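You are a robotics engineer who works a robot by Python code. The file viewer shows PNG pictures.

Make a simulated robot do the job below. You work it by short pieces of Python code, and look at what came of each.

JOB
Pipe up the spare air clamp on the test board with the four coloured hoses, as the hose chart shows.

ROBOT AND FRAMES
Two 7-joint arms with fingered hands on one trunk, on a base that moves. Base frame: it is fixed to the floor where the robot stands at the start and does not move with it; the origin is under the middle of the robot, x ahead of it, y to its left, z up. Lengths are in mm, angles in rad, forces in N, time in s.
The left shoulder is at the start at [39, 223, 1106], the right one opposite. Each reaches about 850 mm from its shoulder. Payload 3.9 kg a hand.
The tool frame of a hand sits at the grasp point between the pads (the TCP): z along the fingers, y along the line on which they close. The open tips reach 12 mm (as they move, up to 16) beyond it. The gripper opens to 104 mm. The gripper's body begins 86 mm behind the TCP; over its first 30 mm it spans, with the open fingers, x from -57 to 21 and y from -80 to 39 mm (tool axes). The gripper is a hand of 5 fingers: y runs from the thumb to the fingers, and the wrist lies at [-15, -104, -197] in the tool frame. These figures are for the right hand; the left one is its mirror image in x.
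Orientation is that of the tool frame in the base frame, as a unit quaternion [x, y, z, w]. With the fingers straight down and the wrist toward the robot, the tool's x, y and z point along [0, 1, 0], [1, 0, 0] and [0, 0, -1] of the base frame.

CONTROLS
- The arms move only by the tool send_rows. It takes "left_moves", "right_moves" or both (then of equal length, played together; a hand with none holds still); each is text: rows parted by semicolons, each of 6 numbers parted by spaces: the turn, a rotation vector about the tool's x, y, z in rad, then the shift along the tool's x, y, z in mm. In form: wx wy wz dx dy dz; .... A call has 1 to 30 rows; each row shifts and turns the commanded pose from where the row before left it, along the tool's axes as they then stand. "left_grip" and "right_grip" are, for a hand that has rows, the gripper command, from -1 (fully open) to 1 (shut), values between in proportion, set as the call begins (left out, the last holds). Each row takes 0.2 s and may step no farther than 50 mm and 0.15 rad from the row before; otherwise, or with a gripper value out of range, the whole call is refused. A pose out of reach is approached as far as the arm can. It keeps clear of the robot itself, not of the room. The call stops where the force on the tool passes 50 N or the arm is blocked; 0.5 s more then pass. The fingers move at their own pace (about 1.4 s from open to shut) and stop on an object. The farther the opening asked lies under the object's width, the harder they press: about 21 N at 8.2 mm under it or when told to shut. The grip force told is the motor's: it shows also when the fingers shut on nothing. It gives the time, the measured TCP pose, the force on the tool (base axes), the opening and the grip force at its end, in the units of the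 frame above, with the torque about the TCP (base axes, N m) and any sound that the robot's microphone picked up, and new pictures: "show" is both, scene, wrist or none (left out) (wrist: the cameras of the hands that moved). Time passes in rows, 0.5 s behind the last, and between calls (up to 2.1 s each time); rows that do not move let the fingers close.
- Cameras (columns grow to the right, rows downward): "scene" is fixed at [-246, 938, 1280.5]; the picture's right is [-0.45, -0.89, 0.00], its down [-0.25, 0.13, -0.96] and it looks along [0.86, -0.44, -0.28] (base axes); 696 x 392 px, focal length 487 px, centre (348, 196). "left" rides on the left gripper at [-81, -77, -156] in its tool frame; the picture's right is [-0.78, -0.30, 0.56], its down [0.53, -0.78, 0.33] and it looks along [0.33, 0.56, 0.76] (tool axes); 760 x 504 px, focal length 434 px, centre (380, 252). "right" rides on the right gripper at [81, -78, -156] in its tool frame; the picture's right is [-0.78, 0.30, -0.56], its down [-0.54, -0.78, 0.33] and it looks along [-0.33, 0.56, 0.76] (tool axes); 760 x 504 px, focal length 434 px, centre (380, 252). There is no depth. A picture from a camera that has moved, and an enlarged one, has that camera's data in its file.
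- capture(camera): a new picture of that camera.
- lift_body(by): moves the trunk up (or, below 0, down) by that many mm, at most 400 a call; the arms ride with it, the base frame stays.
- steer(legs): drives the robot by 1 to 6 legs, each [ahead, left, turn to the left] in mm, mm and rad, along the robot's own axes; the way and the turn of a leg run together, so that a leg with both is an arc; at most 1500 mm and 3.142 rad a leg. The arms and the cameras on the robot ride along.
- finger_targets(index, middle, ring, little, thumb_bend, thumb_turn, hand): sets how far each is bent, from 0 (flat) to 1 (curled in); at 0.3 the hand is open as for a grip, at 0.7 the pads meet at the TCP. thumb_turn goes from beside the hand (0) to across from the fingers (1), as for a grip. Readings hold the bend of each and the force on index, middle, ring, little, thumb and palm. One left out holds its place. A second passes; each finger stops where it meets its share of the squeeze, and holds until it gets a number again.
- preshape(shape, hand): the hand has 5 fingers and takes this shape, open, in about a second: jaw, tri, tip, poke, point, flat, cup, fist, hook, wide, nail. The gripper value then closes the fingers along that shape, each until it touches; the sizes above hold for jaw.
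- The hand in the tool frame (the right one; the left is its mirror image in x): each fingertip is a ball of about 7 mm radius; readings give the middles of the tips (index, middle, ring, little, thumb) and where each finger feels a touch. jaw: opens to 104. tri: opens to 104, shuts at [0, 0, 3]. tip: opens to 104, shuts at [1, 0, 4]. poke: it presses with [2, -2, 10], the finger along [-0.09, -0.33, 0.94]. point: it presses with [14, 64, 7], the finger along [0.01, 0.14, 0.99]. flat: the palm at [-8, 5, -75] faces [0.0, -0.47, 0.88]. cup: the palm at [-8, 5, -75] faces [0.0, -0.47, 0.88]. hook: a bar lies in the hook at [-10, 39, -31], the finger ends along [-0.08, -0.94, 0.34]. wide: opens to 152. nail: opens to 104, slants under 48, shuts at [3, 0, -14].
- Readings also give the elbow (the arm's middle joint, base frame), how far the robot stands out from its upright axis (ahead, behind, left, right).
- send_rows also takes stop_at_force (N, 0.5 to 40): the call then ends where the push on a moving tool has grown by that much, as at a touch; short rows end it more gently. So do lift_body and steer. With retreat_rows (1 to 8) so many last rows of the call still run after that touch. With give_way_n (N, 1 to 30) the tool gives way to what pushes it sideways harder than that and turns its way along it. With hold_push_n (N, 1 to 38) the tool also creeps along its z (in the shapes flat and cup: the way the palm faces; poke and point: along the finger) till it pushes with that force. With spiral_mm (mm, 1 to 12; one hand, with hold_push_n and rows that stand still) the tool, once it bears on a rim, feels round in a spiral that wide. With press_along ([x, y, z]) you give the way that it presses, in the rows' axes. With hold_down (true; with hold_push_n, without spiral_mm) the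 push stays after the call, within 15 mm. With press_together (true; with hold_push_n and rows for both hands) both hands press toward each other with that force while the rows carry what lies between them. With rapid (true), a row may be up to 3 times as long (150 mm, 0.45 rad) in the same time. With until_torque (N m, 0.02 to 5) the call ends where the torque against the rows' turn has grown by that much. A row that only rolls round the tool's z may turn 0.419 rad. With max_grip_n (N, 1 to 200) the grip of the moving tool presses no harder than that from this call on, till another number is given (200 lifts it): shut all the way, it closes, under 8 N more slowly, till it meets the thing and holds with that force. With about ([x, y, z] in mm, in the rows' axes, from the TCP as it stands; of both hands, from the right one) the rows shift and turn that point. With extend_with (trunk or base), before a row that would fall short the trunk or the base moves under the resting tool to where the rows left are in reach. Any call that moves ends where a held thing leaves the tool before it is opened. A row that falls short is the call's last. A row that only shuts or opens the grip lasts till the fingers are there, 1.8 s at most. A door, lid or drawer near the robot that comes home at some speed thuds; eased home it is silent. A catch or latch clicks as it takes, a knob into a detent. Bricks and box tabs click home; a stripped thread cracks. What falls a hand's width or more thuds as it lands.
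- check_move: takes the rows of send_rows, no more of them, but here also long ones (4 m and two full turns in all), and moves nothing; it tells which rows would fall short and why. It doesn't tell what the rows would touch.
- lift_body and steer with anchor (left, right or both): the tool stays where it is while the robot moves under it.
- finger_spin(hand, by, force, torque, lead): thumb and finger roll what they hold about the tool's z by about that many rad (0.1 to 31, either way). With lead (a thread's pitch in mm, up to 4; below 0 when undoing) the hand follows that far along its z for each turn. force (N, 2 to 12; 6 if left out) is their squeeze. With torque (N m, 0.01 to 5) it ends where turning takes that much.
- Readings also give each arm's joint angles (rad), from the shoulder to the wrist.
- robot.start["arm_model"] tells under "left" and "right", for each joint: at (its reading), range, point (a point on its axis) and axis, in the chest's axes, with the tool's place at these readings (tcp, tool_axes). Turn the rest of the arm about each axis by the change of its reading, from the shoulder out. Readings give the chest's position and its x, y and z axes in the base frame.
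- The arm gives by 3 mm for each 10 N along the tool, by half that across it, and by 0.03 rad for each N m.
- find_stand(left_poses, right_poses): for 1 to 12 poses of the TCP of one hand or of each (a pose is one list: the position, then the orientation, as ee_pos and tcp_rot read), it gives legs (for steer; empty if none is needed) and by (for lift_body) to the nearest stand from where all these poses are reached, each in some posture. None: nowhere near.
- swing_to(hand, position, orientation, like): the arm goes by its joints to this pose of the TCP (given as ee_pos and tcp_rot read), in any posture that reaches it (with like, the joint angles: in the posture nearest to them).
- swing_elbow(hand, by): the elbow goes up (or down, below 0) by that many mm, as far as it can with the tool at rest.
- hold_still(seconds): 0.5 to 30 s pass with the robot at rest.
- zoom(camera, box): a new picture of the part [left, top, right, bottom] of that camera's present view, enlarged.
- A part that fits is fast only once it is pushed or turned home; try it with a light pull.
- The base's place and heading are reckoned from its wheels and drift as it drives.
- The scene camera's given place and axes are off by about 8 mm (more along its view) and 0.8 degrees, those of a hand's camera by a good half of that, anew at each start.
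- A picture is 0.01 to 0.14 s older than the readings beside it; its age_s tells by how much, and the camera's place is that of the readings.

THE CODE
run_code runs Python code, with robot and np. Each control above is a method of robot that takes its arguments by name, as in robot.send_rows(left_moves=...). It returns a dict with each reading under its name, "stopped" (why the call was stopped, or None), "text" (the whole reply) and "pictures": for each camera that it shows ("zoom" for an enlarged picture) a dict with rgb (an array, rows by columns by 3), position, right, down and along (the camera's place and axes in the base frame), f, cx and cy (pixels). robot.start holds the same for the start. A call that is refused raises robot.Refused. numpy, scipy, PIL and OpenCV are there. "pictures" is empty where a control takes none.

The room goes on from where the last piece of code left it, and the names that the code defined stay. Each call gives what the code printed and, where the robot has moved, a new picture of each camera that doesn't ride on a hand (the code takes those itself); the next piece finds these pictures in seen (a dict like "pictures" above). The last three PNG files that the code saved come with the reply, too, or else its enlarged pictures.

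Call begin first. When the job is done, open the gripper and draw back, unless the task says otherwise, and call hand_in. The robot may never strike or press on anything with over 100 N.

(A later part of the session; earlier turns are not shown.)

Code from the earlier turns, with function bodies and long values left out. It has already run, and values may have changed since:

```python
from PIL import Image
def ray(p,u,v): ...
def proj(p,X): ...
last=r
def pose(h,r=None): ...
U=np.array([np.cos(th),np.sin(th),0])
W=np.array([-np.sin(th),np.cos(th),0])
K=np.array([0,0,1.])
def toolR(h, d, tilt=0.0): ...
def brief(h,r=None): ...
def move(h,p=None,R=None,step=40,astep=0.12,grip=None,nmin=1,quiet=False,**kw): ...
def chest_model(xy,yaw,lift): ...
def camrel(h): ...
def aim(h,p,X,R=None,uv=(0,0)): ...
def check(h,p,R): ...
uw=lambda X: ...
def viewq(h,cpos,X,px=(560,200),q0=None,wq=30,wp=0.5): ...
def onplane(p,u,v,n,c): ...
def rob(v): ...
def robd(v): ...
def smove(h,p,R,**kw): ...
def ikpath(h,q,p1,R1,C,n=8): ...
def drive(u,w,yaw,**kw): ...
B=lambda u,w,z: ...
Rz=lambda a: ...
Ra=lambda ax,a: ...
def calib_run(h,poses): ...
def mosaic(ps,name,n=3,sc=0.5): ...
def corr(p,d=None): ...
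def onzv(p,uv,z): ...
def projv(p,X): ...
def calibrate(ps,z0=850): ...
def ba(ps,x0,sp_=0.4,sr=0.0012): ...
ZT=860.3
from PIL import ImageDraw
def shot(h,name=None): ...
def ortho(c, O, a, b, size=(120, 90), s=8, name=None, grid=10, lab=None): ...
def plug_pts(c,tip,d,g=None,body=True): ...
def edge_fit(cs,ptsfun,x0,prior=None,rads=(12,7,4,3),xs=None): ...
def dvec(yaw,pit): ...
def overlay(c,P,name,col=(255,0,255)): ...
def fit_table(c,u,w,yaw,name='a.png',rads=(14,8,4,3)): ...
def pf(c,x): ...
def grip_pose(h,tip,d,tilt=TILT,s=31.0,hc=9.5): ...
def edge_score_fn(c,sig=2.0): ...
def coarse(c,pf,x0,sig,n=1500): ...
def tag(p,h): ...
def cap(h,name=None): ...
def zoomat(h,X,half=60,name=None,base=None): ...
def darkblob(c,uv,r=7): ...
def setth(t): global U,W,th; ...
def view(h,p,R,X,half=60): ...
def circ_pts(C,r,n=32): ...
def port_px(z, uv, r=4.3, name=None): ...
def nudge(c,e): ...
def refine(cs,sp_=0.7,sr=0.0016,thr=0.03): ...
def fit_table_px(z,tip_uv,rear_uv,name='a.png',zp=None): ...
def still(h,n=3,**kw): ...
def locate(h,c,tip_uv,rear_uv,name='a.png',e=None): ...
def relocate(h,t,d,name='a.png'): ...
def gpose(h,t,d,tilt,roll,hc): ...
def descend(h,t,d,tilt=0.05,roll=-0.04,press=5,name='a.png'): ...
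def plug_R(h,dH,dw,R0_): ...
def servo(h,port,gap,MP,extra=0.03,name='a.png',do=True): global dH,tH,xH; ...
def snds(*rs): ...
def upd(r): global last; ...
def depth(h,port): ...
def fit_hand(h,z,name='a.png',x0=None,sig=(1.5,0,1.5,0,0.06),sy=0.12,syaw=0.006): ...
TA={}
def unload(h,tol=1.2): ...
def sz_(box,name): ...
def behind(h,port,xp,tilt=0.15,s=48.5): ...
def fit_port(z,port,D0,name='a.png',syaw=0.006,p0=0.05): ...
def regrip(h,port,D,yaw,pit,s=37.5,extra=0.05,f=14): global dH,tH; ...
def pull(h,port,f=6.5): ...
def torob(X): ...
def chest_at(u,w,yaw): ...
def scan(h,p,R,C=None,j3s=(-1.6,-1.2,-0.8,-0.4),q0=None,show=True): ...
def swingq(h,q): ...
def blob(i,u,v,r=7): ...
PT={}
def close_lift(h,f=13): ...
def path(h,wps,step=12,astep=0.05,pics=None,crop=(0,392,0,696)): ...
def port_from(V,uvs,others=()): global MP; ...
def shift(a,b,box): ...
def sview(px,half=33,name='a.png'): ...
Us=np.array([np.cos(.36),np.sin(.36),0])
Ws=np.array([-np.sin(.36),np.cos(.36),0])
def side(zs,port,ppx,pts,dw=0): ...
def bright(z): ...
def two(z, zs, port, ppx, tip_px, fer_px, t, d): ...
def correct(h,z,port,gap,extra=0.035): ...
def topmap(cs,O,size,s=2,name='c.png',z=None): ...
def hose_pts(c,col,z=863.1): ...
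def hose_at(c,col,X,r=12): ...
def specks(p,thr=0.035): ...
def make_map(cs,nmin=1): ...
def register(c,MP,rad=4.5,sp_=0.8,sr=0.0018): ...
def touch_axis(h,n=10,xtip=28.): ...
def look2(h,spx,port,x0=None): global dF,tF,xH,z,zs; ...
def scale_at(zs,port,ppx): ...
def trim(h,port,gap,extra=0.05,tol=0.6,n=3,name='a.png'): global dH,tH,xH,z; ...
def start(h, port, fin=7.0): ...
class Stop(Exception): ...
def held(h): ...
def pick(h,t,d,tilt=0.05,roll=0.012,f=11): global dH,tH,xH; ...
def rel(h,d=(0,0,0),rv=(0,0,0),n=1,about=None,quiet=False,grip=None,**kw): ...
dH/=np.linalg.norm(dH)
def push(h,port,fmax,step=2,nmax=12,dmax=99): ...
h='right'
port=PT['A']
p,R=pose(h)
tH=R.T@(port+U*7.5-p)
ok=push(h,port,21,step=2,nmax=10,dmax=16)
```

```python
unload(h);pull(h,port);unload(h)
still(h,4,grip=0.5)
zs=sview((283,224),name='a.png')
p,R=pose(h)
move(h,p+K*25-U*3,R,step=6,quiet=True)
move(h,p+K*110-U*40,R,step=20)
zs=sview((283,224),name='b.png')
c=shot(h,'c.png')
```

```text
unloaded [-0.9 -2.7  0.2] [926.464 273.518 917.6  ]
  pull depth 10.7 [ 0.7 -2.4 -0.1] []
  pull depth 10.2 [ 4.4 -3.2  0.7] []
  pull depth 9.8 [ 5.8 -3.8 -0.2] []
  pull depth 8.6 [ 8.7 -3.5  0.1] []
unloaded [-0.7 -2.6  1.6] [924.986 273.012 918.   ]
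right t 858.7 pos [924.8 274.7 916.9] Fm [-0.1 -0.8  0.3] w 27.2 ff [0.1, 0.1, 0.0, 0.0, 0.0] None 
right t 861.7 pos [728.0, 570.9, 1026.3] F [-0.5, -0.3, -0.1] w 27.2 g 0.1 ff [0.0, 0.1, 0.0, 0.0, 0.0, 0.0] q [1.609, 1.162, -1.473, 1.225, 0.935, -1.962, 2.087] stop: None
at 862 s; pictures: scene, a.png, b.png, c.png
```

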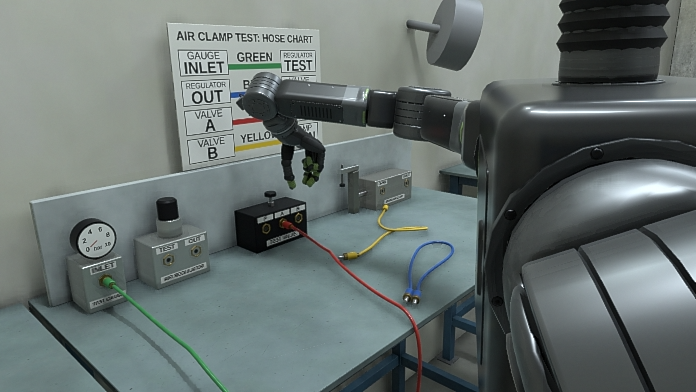

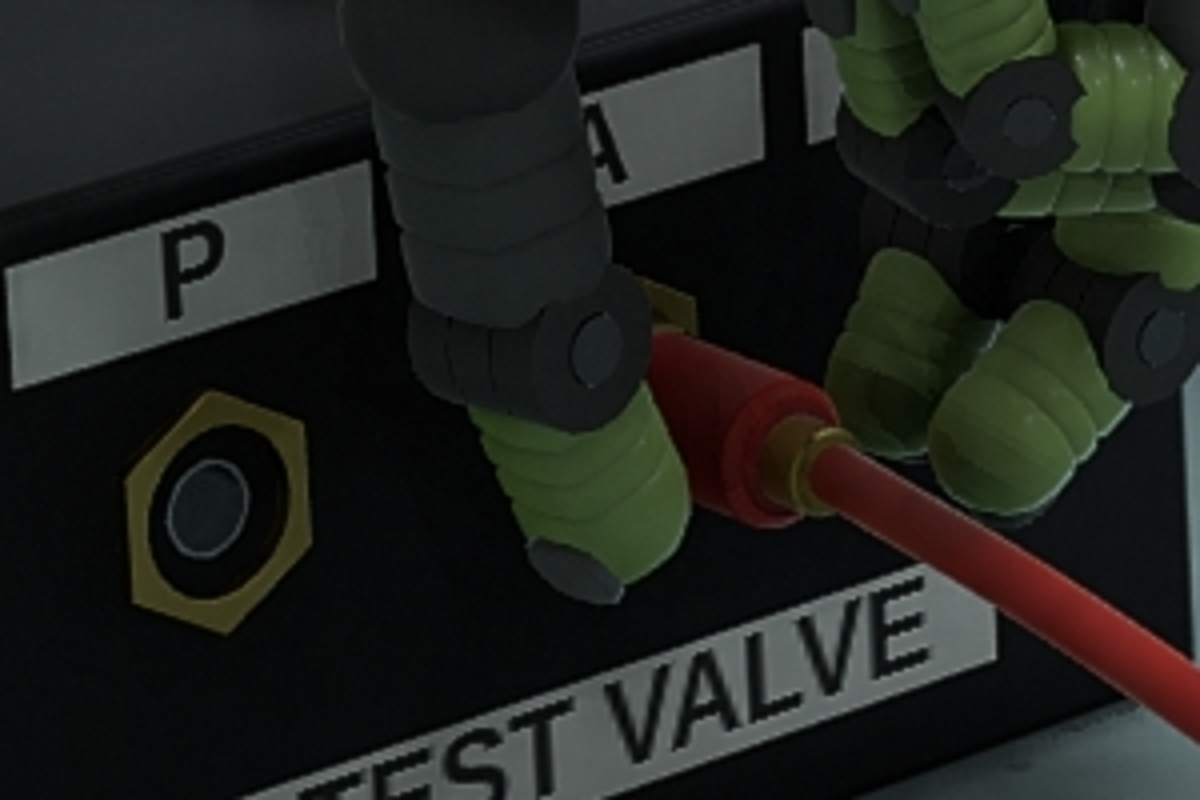

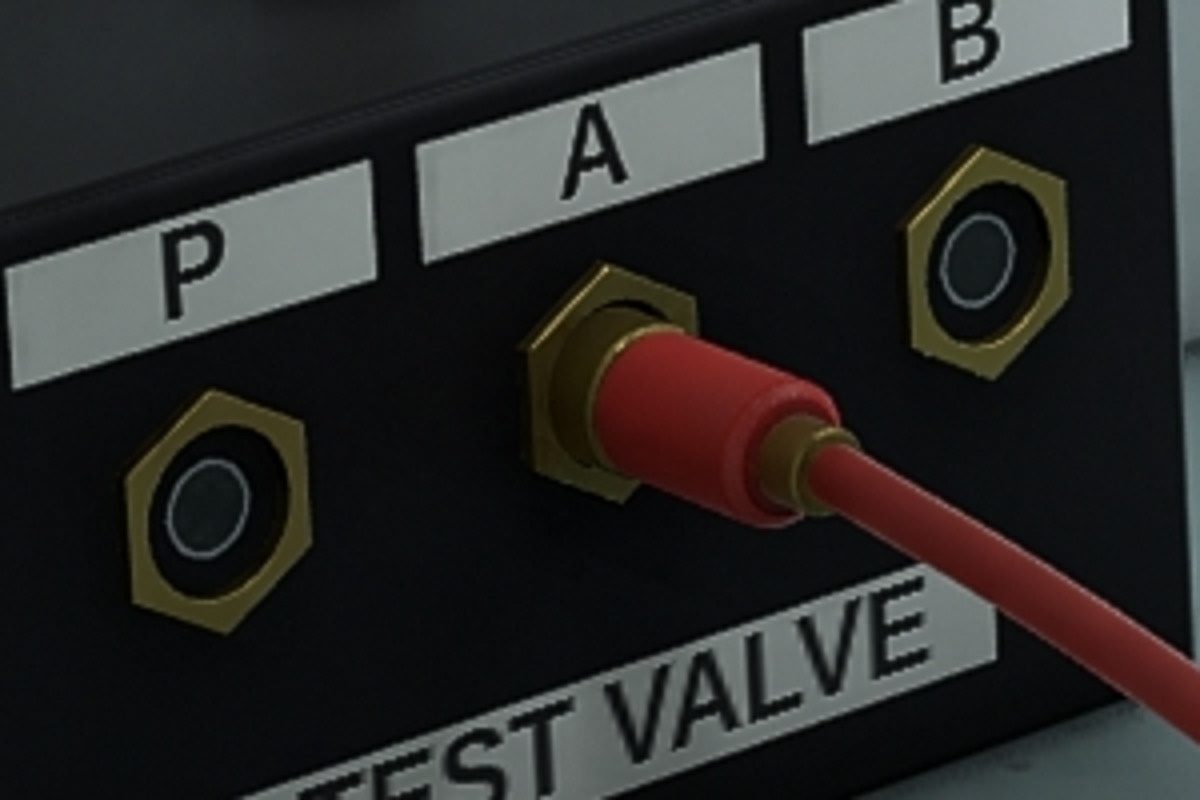

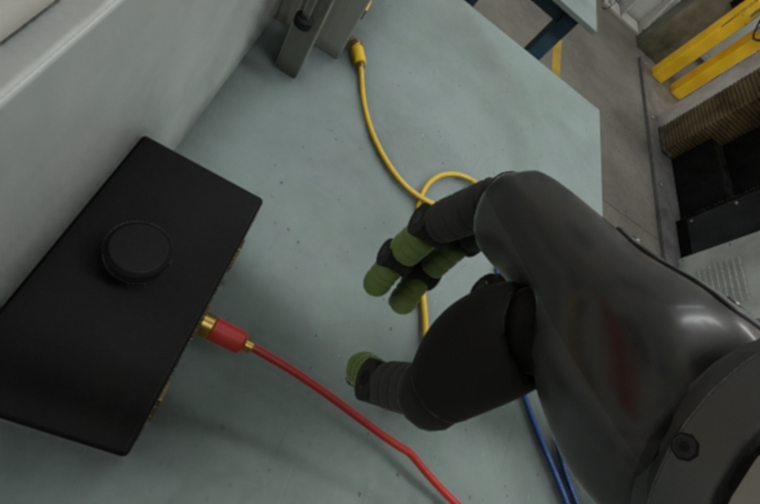

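```python
h='right';cs=[shot(h)]
for u,w,z_,yaw in ((800,200,1090,0.5),(740,260,1070,1.3)):
    if smove(h,B(u,w,z_),toolR(h,dvec(yaw,0),0.05),step=25,astep=0.08,quiet=True) is None: continue
    upd(robot.hold_still(seconds=0.7));cs.append(shot(h,'a.png' if yaw<1 else 'b.png'))
brief(h)
topmap(cs,B(730,150,ZT+4),(700,500),s=1.6,name='c.png')
```

```text
right t 868.6 pos [599.5, 509.5, 1070.2] F [-0.9, 0.7, -0.2] w 27.2 g 0.1 ff [0.1, 0.0, 0.0, 0.1, 0.0, 0.1] q [1.758, 1.897, -1.395, 2.075, 1.183, -1.466, 0.944] stop: None
at 869 s; pictures: scene, a.png, b.png, c.png
```

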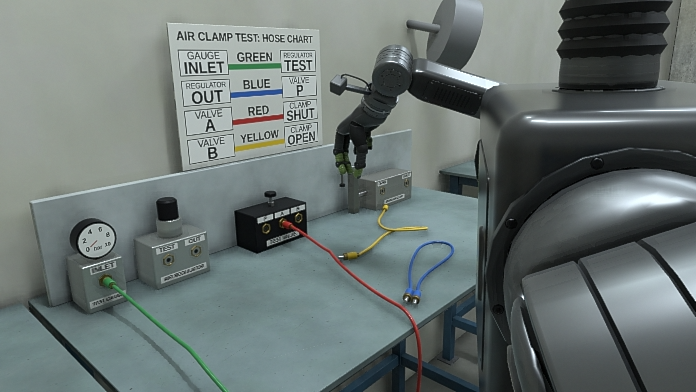

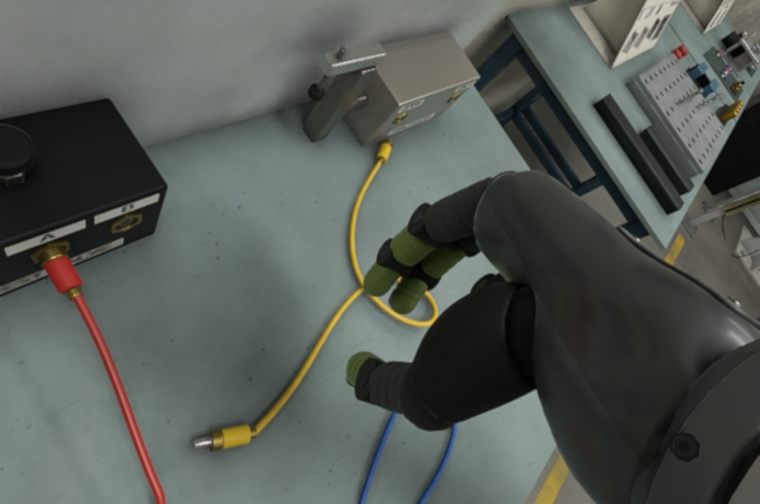

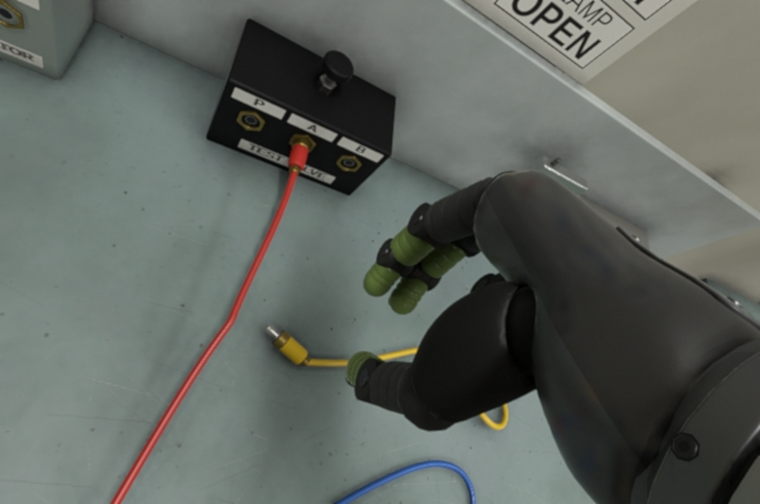

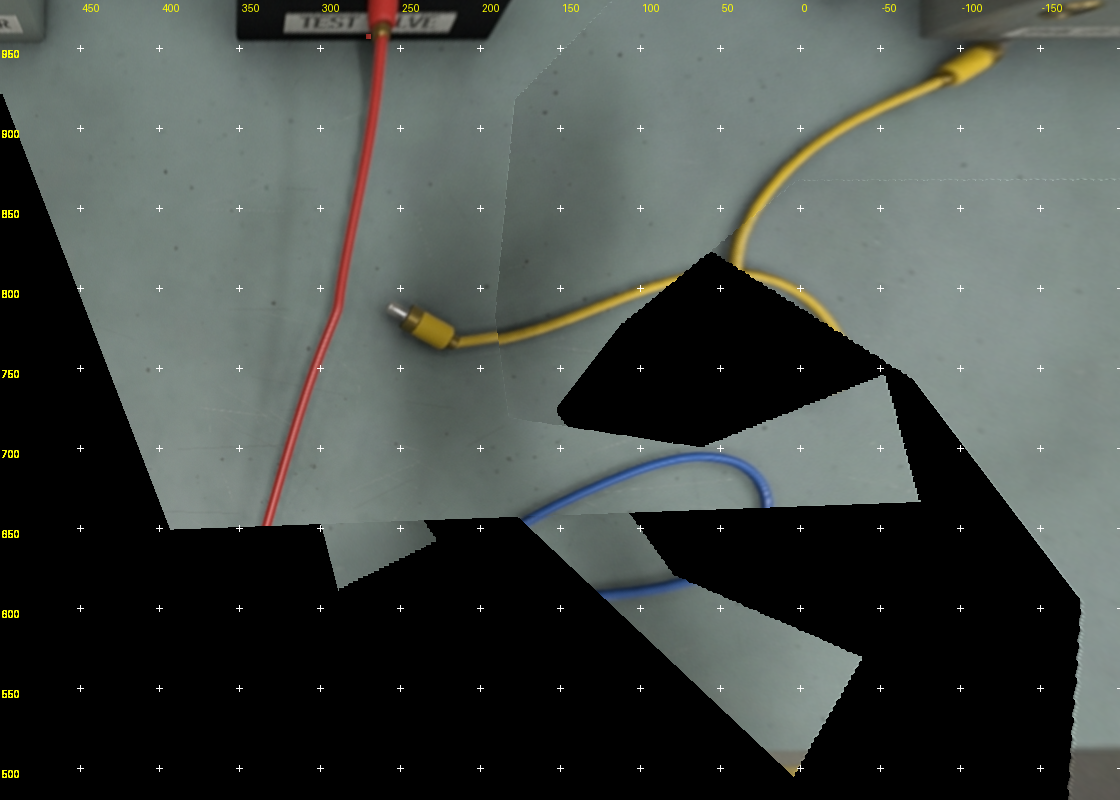

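```python
c=cs[-1];t,d=locate(h,c,(268,327),(303,361),name='a.png')
print(uw(t),uw(d),np.arctan2(d@W,d@U))
pg,Rg=gpose(h,t,d,0.05,0.012,8.5);print(check(h,pg,Rg))
smove(h,pg+K*60,Rg,step=20,astep=0.08,grip=0.5);upd(robot.hold_still(seconds=0.7))
t,d,z=relocate(h,t,d,'b.png');print(uw(t),uw(d))
```

```text
plug [787.451 258.466   1.068   0.019   0.012] score 0.8 med 0.41
[787.451 258.466 868.1  ] [0.482 0.876 0.   ] 1.0679696235282923
every row is in reach
right fingertips at the last pose, as now bent (base frame): [[660.0, 498.0, 868.0], [658.0, 482.0, 868.0], [629.0, 466.0, 926.0], [627.0, 455.0, 932.0], [618.0, 496.0, 870.0]]
right t 870.8 pos [640.6, 493.3, 932.4] F [0.2, -0.5, 0.2] w 27.2 g 0.0 ff [0.1, 0.1, 0.1, 0.0, 0.0, 0.0] q [1.618, 1.843, -1.761, 1.951, 0.897, -1.147, 1.332] stop: None
plug [786.612 258.618   1.066   0.049   0.004] score 0.78 med 0.44
[786.612 258.618 868.1  ] [0.483 0.875 0.   ]
at 871 s; pictures: scene, a.png, b.png
```

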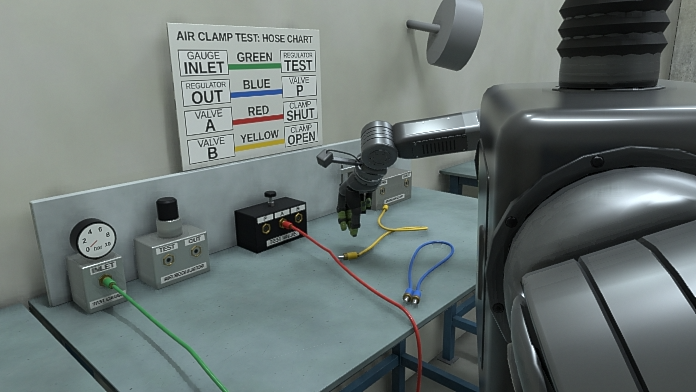

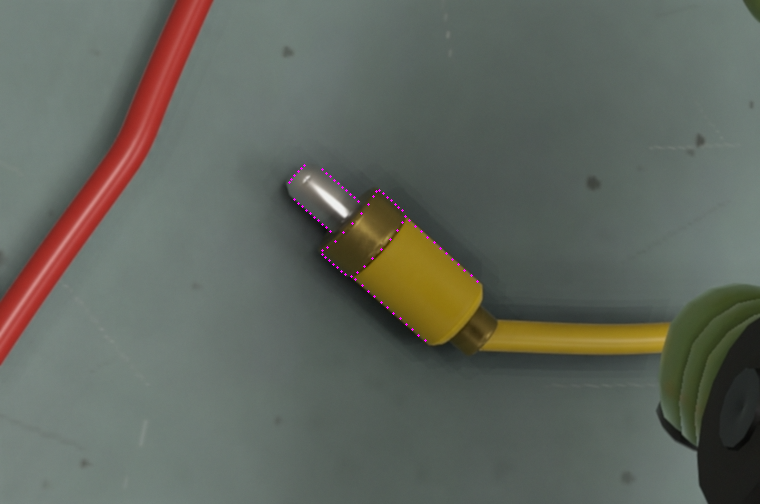

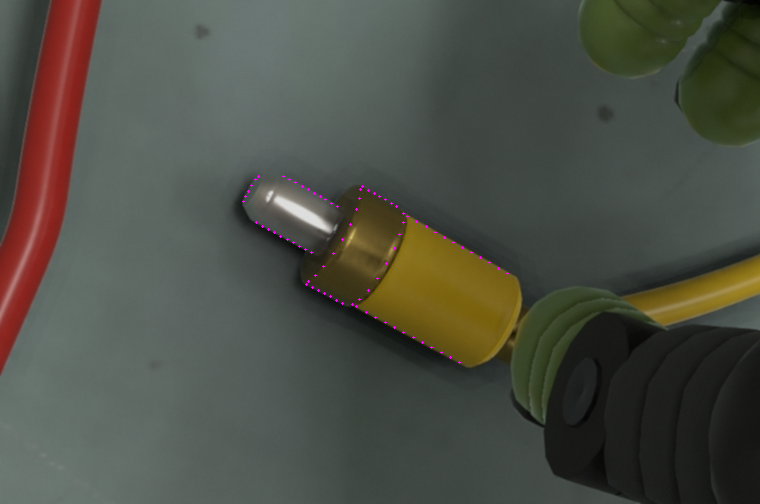

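```python
z=pick(h,t,d)
```

```text
plug [786.874 258.919   1.057   0.062  -0.006] score 0.8 med 0.42
correct [-0.854 -1.415 -4.35 ] [-0.001 -0.003 -0.014]
right t 875.6 pos [773.1 231.8 875.9] F [-0.3 -0.5 -0.1] w 27.2 ff [0.1, 0.0, 0.0, 0.0, 0.0] 
  NEW stopped in row 11 (right hand) the force on the tool changed by as much as was asked; the commanded pose now lies on the row's line, as far along as the tool got
right t 878.4 pos [772.7 231.4 872.4] F [0.5 0.9 0.6] w 27.2 ff [0.0, 0.7, 0.0, 0.0, 0.0] stopped in row 11 (right hand): the force on the tool changed by as much as was asked; the commanded pose now lies on the row's line, as far along as the tool got
[None, [-12.0, 18.1, 11.7], None, None, None] [[8.0, 19.4, 3.9], [-8.7, 19.4, 3.8], [-24.4, -7.1, -55.7], [-36.1, -8.1, -62.4], [0.1, -20.8, 2.7]]
right t 879.0 pos [772.4 231.7 872.4] Fm [ 0.2 -0.2  1.2] w 27.4 ff [0.1, 1.9, 0.1, 0.0, 0.0] [None, [-13.4, 18.0, 12.6], None, None, None] 
  press 1.54 [0.1, 1.7, 0.0, 0.0, 0.1, 0.0]
  press 3.69 [0.1, 4.5, 0.1, 0.0, 0.0, 0.0]
  press 7.09 [0.0, 6.6, 0.0, 0.1, 0.1, 0.1]
right t 884.1 pos [773.3 233.5 872.6] Fm [-0.1 -0.5  6. ] w 12.4 ff [2.9, 5.2, 0.1, 0.0, 8.9] [[10.1, 4.3, 2.7], [-10.7, 7.3, 6.2], None, None, [0.8, -12.4, 6.1]] 
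right t 885.0 pos [773.2 233.3 872.7] Fm [-0.5 -0.1  5.8] w 10.8 ff [5.1, 7.9, 0.0, 0.0, 12.9] [[8.6, 4.7, 2.4], [-9.7, 6.7, 6.6], None, None, [1.4, -10.3, 4.5]] 
right t 887.1 pos [773.3 231.6 878.5] Fm [-0.1  0.1 -0.6] w 10.8 ff [5.2, 5.1, 0.0, 0.1, 10.1] [[9.8, 5.3, 2.7], [-8.7, 5.8, 2.5], None, None, [0.4, -9.3, 3.3]] 
[[8.9, 9.2, 4.4], [-8.7, 10.9, 2.8], [-24.5, -4.6, -66.4], [-37.1, -4.8, -70.9], [-1.0, -14.8, 3.1]]
touch [[9.2, 5.2, 2.9], [-9.0, 6.2, 3.4], [-0.2, -8.7, 2.8]] y -1.61 yaw -0.073 pen -0.25 z 3.0
in hand [-0.961 -3.473  1.137 -0.108 -0.003] score 0.59 med 0.12 tip [29.859 -6.804  1.044]
in hand [-1.799 -2.689  2.612 -0.103  0.012] score 0.58 med 0.29 tip [29.034 -5.885  2.975]
at 890 s; pictures: scene, a.png
```

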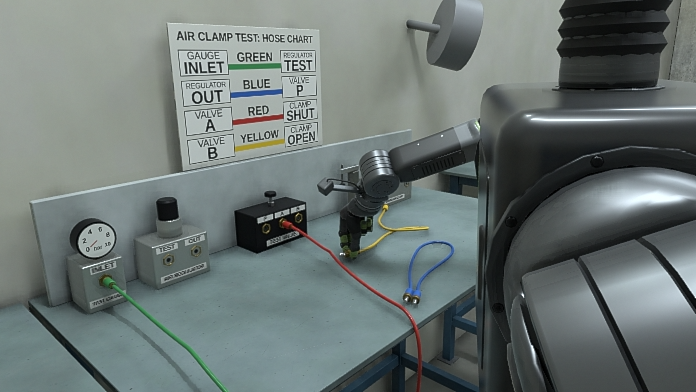

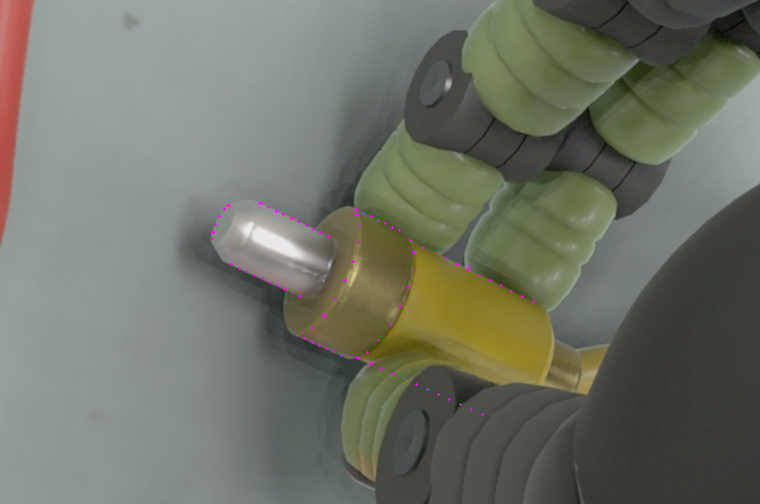

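```python
wps=[(780,200,960,1.0,0.2),(790,130,1080,0.9,0.5),(790,80,1200,0.8,0.8),(790,50,1290,0.8,0.8)]
for w_ in wps: print(w_,check(h,B(*w_[:3]),toolR(h,dvec(w_[3],0),w_[4]))[:100].split('\n')[0])
path(h,wps,step=16,astep=0.06,crop=(0,392,150,600));print(last['right_touch'])
```

```text
(780, 200, 960, 1.0, 0.2) every row is in reach
(790, 130, 1080, 0.9, 0.5) every row is in reach
(790, 80, 1200, 0.8, 0.8) every row is in reach
(790, 50, 1290, 0.8, 0.8) every row is in reach
right t 898.4 pos [718.8, 328.1, 1289.6] F [-0.2, -0.5, -0.4] w 11.1 g 11.1 ff [4.3, 5.7, 0.0, 0.1, 10.0, 0.1] q [1.768, 1.81, -0.756, 1.215, 1.316, -1.489, 0.833] stop: None
[[9.4, 5.7, 2.8], [-8.5, 6.6, 2.6], None, None, [0.2, -9.2, 3.9]]
at 899 s; pictures: scene, a.png
```

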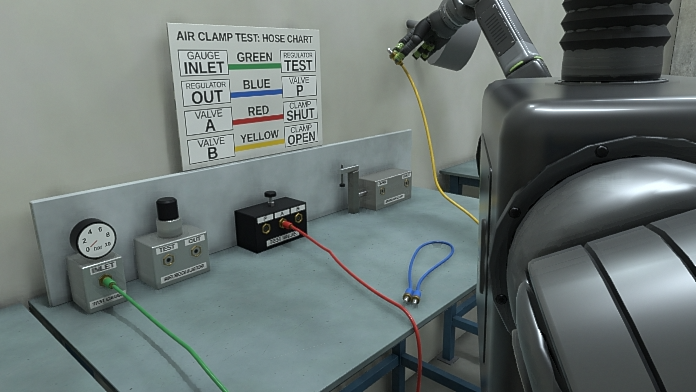

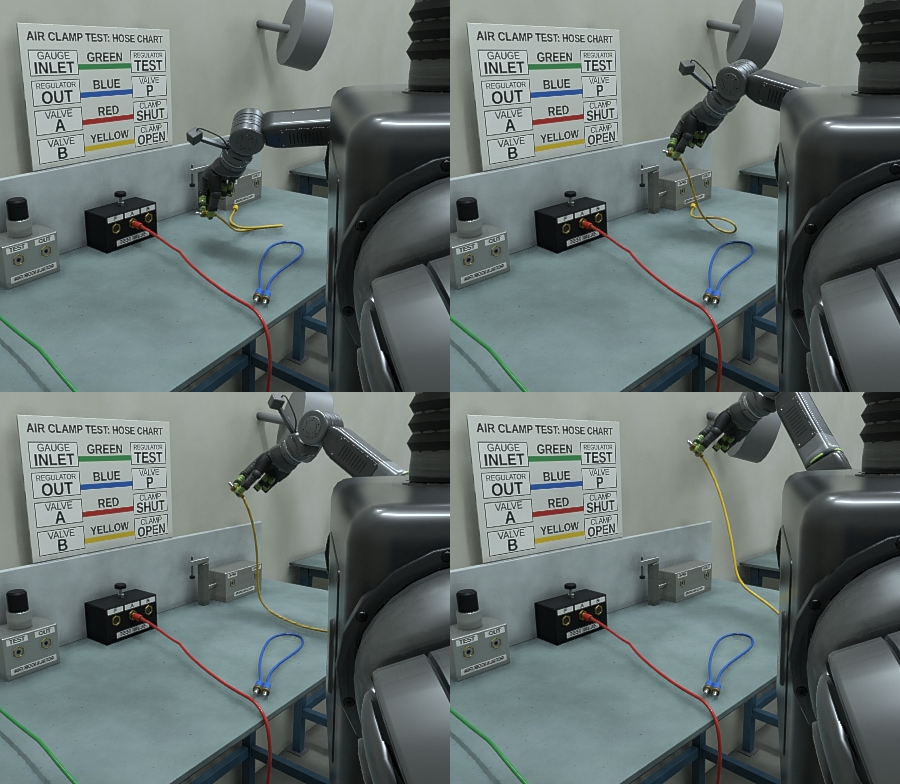

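```python
c=shot(h,'a.png')
path(h,[(830,90,1230,0.7,0.4),(840,130,1170,0.5,0.15)],step=16,astep=0.06,crop=(0,392,150,600),pics='b.png');print(last['right_touch'])
c=shot(h,'c.png')
```

```text
right t 905.1 pos [738.9, 420.9, 1170.4] F [-0.4, -0.1, -0.3] w 11.1 g 11.5 ff [4.5, 6.0, 0.1, 0.1, 10.3, 0.1] q [1.464, 1.552, -0.845, 1.398, 0.812, -1.822, 1.18] stop: None
[[9.5, 4.4, 3.0], [-8.7, 5.7, 3.1], None, None, [0.2, -9.0, 2.7]]
at 906 s; pictures: scene, a.png, b.png, c.png
```

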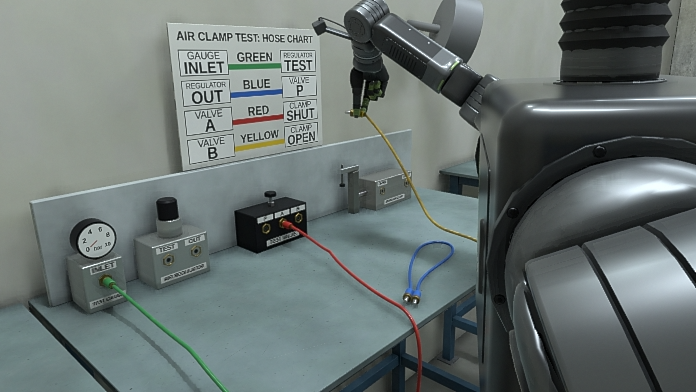

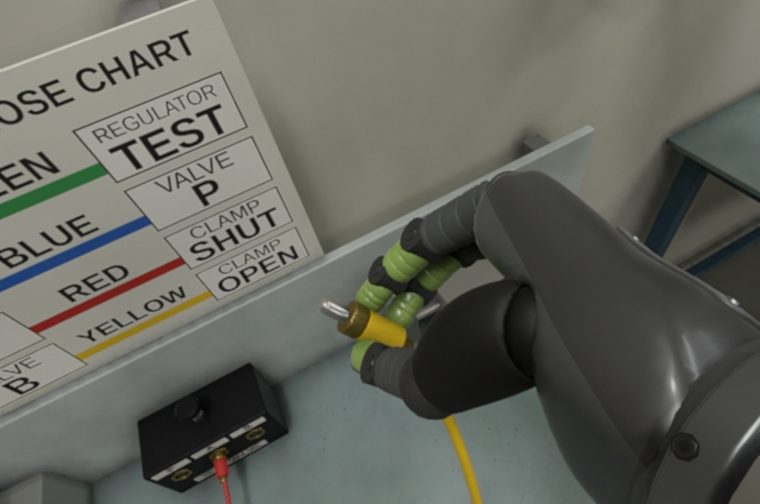

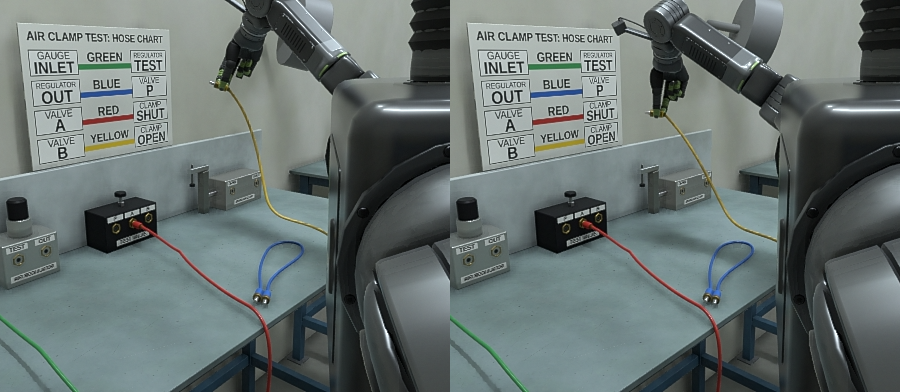

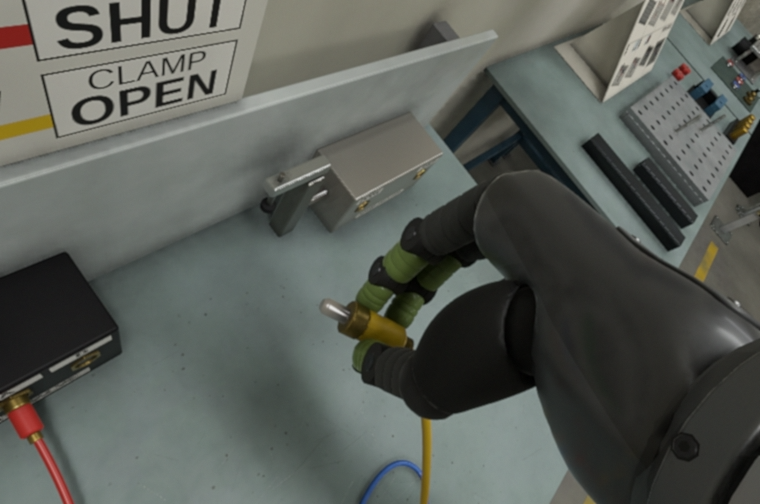

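```python
port=PT['B']
path(h,[(880,190,1110,0.3,0.15),(880,222,1020,0.1,0.12),(885,224,950,0.0,0.1)],step=14,astep=0.06,crop=(0,392,150,600),pics='c.png');print(last['right_touch'])
held(h)
Rn=plug_R(h,dH,dvec(0,0.085),pose(h)[1]);pn=port-U*22-Rn@tH
smove(h,pn,Rn,step=8,astep=0.04)
TA[h]=touch_axis(h,n=3,xtip=29.0)
look2(h,(283,224),port)
```

```text
right t 911.7 pos [745.3, 524.9, 949.6] F [-0.2, -0.5, -0.5] w 10.7 g 10.9 ff [4.8, 5.5, 0.1, 0.1, 10.2, 0.0] q [1.105, 1.232, -1.011, 1.239, 0.77, -1.806, 1.993] stop: None
[[9.3, 5.4, 3.8], [-8.5, 5.5, 2.4], None, None, [0.6, -8.6, 3.3]]
right t 913.7 pos [763.6, 527.0, 915.6] F [-0.5, -0.6, -1.4] w 10.4 g 10.7 ff [4.4, 5.9, 0.0, 0.0, 10.1, 0.0] q [1.103, 1.115, -1.014, 1.026, 0.723, -1.761, 2.026] stop: None
touch [[8.2, 5.2, 4.1], [-7.9, 6.5, 3.0], [0.3, -9.3, 3.1]] y -1.74 yaw -0.094 pen 0.13 z 3.4
reg 21 of 62 [-0.3  0.3 -1.  -0.3  0.7 -1.5] med 0.13
in hand [-1.539 -2.307  3.496 -0.114 -0.003] score 0.67 med 0.24 tip [29.259 -5.844  3.408]
one-view tip [-22.647  -0.301  -0.387] dir [0.995 0.01  0.098] tilt 0.095
at 916 s; pictures: scene, c.png, b.png, a.png
```

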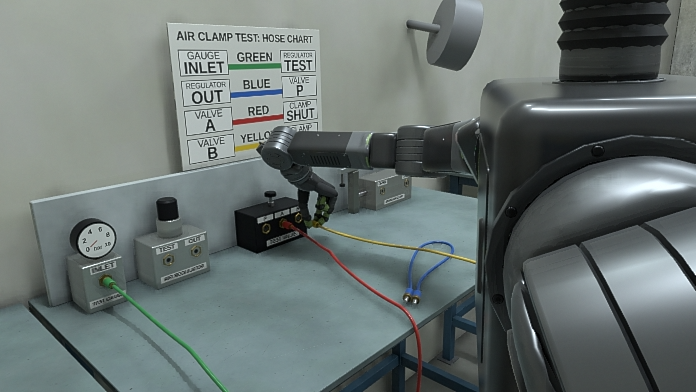

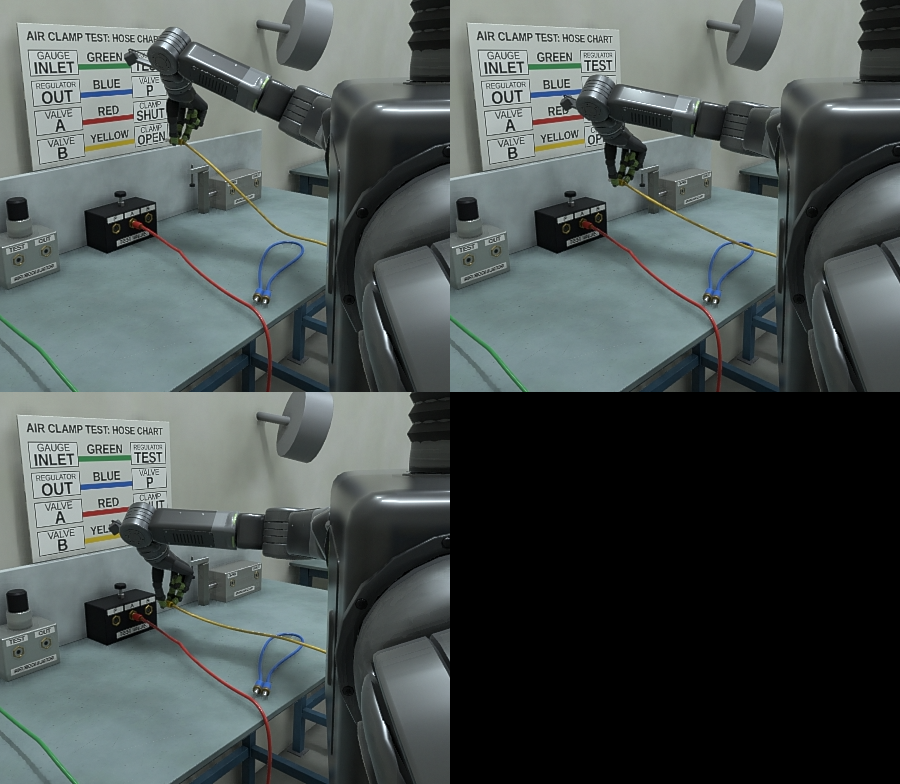

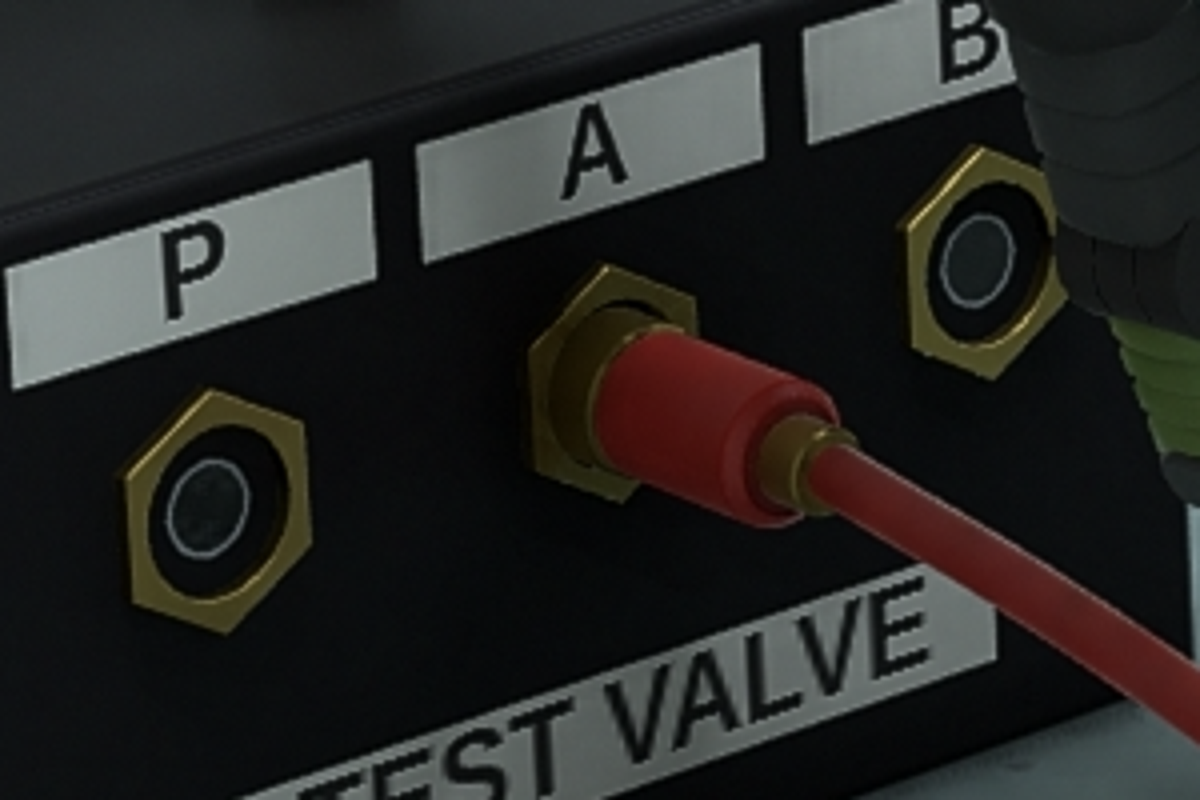

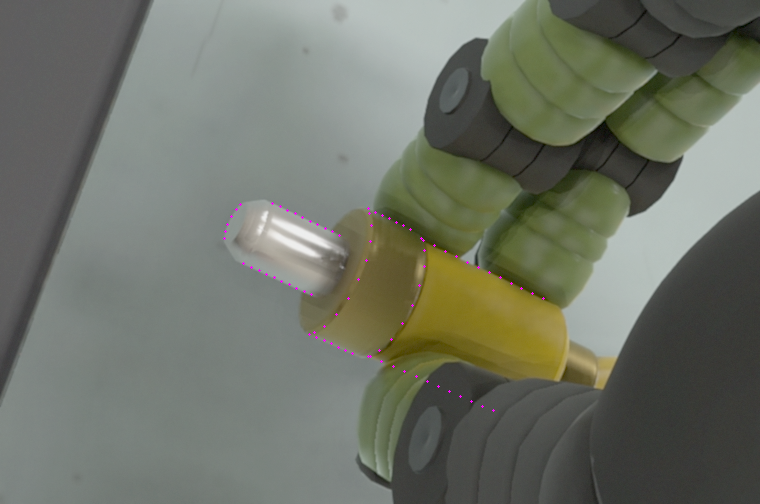

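```python
zs=sview((308,221),name='b.png')
```

```text
at 916 s; pictures: b.png
```

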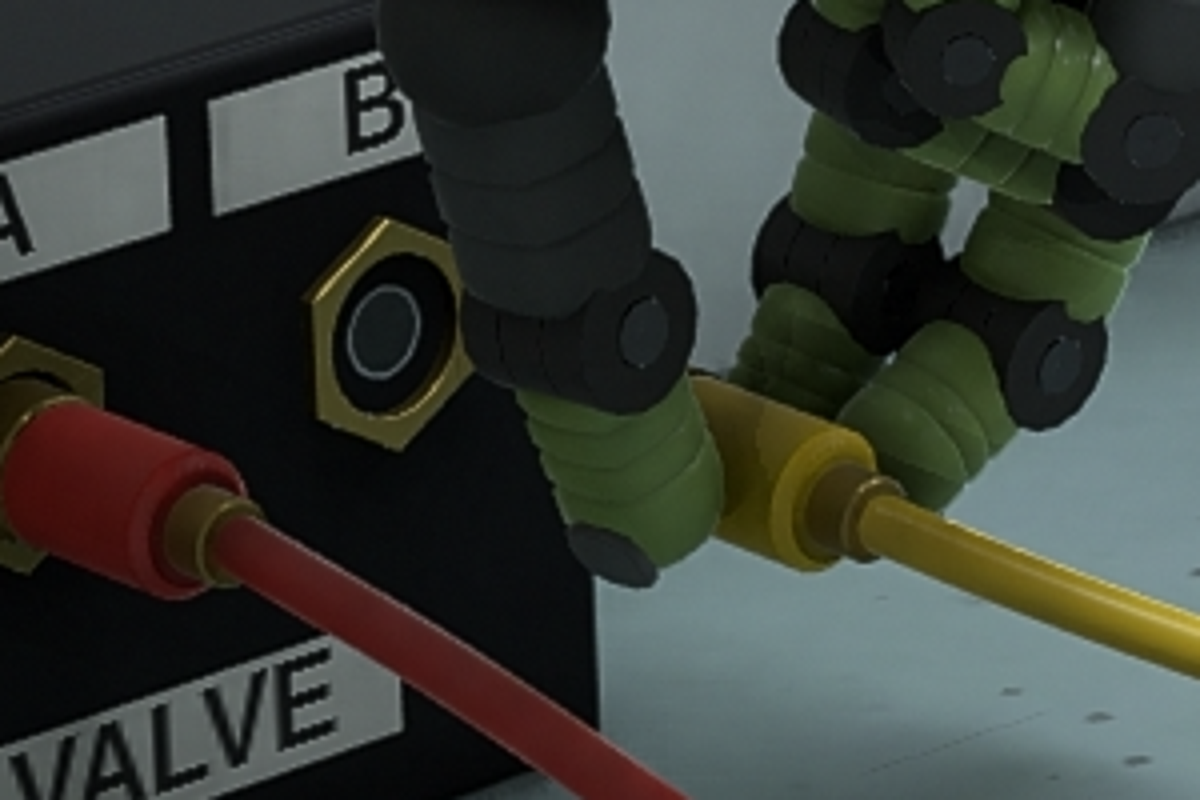

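```python
def scam(zs,port,ppx):
    o,dd=ray(zs,198+ppx[0]/4,96+ppx[1]/4);X=o+dd*np.linalg.norm(port-o);M=np.column_stack([U,W,K])@np.column_stack([Us,Ws,K]).T
    c=dict(zs);c['position']=port+M@(o-X)
    for k in ('right','down','along'):c[k]=M@np.array(zs[k])
    c['rgb']=np.array(Image.fromarray(zs['rgb'][96:296,198:498]).resize((1200,800),Image.BICUBIC));c['f']=zs['f']*4;c['cx']=(zs['cx']-198)*4;c['cy']=(zs['cy']-96)*4
    return c
def sover(c,T,D,name='b.png'):
    im=Image.fromarray(bright(c)['rgb'] if False else c['rgb']);dr=ImageDraw.Draw(im)
    a=np.cross(D,K);a/=np.linalg.norm(a);b=np.cross(D,a)
    for s_,r_ in ((0,2.5),(3,3.75),(13,7.9),(20.5,7.9),(40,7.4),(46.6,4.3)):
        for ph in np.arange(0,6.28,0.2):
            x,y=proj(c,T-D*s_+r_*(a*np.cos(ph)+b*np.sin(ph)));dr.ellipse([x-1.2,y-1.2,x+1.2,y+1.2],fill=(255,0,255))
    im.save(name);print('ferrule px',np.round(proj(c,T-D*46.6)),'tip px',np.round(proj(c,T)))
sc=scam(zs,port,(384,332));sover(sc,z['tp']+z['tR']@tF,z['tR']@dF)
print(np.round(proj(sc,PT['A']+U*(12.5-46.6))))
```

```text
ferrule px [865. 530.] tip px [537. 384.]
[236. 530.]
at 916 s; pictures: b.png
```

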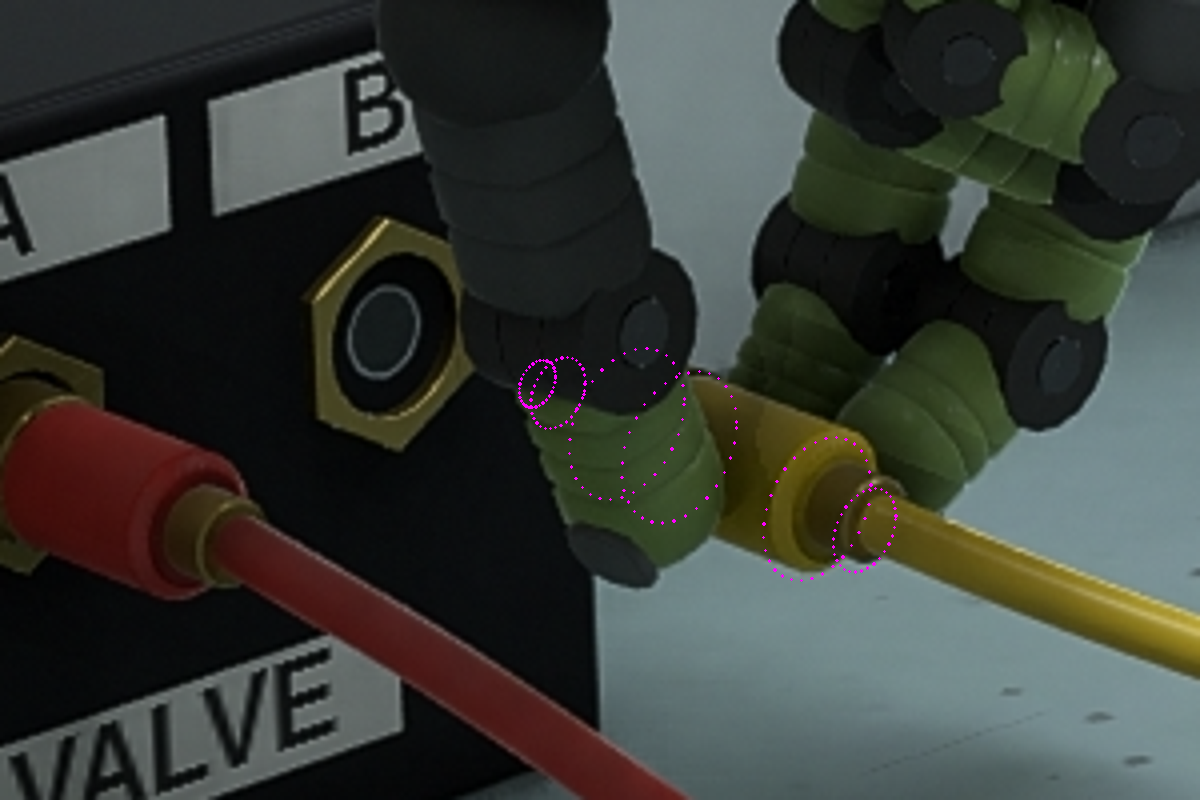

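```python
t2,d2=two(z,zs,port,(384,332),(547,395),(875,520),tF,dF)
b=dict(sc);b['rgb']=np.clip((sc['rgb']/255.)**0.65*270,0,255).astype('u1')
sover(b,z['tp']+z['tR']@t2,z['tR']@d2)
overlay(bright(z),plug_pts(z,z['tp']+z['tR']@t2,z['tR']@d2)[0],'a.png')
```

```text
two-view tip [-22.972  -0.803  -1.556] dir [ 0.999 -0.017  0.037] tool [28.878 -5.302  4.542] [ 0.994 -0.087  0.059]
ferrule px [863. 517.] tip px [544. 394.]
at 916 s; pictures: b.png, a.png
```

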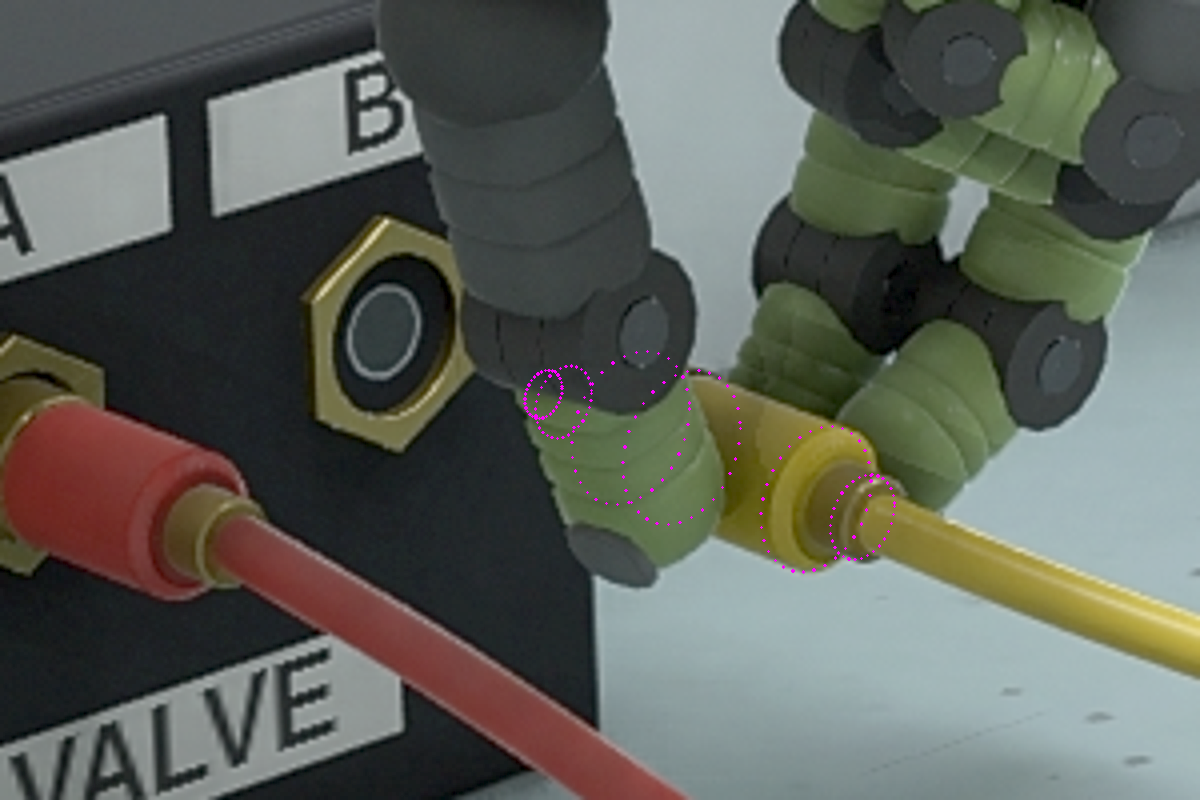

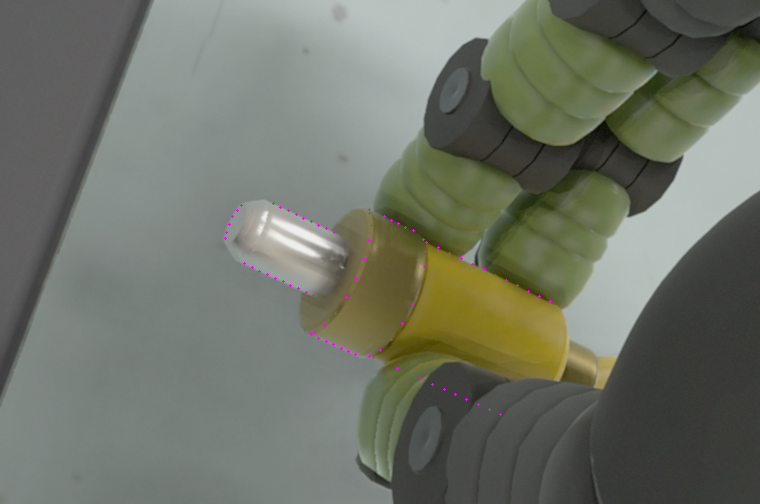

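```python
tH=0.7*t2+0.3*tF;dH=0.7*d2+0.3*dF;dH/=np.linalg.norm(dH)
correct(h,z,port,5,extra=0.05);trim(h,port,5)
rel(h,U*3,n=2,quiet=True)
ok=start(h,port);print(ok,last['right_touch'])
zs=sview((308,221),name='b.png');c=shot(h,'a.png')
```

```text
err [17.874  0.653  1.205] rv [-0.     0.005  0.009]
right t 917.4 pos [919.9 221.6 915.9] F [-1.8 -0.5 -0.2] w 9.0 ff [4.5, 5.6, 0.0, 0.0, 9.7] 
reg 15 of 43 [-0.5 -0.4 -0.3 -1.   0.1 -1.7] med 0.08
   trim err [-0.6  0.5  0.3] dir [0.999 0.001 0.043]
  depth -0.1 F [-1.2 -0.2 -0.2] ff [5.0, 5.1, 0.1, 0.1, 9.8] 
  depth -0.0 F [-1.1 -0.2 -0.6] ff [4.9, 5.3, 0.0, 0.0, 9.9] 
  depth 3.6 F [-1.6  0.3 -0. ] ff [4.9, 5.4, 0.1, 0.0, 10.0] 
  depth 3.6 F [-2.8 -0.2 -0.2] ff [5.0, 5.6, 0.0, 0.1, 10.0] 
  depth 4.1 F [-3.6 -0.2 -0.2] ff [4.9, 5.7, 0.1, 0.1, 10.0] 
True [[10.4, 4.5, 4.2], [-9.3, 7.4, 2.5], None, None, [-0.4, -9.2, 2.9]]
at 925 s; pictures: scene, b.png, a.png
```

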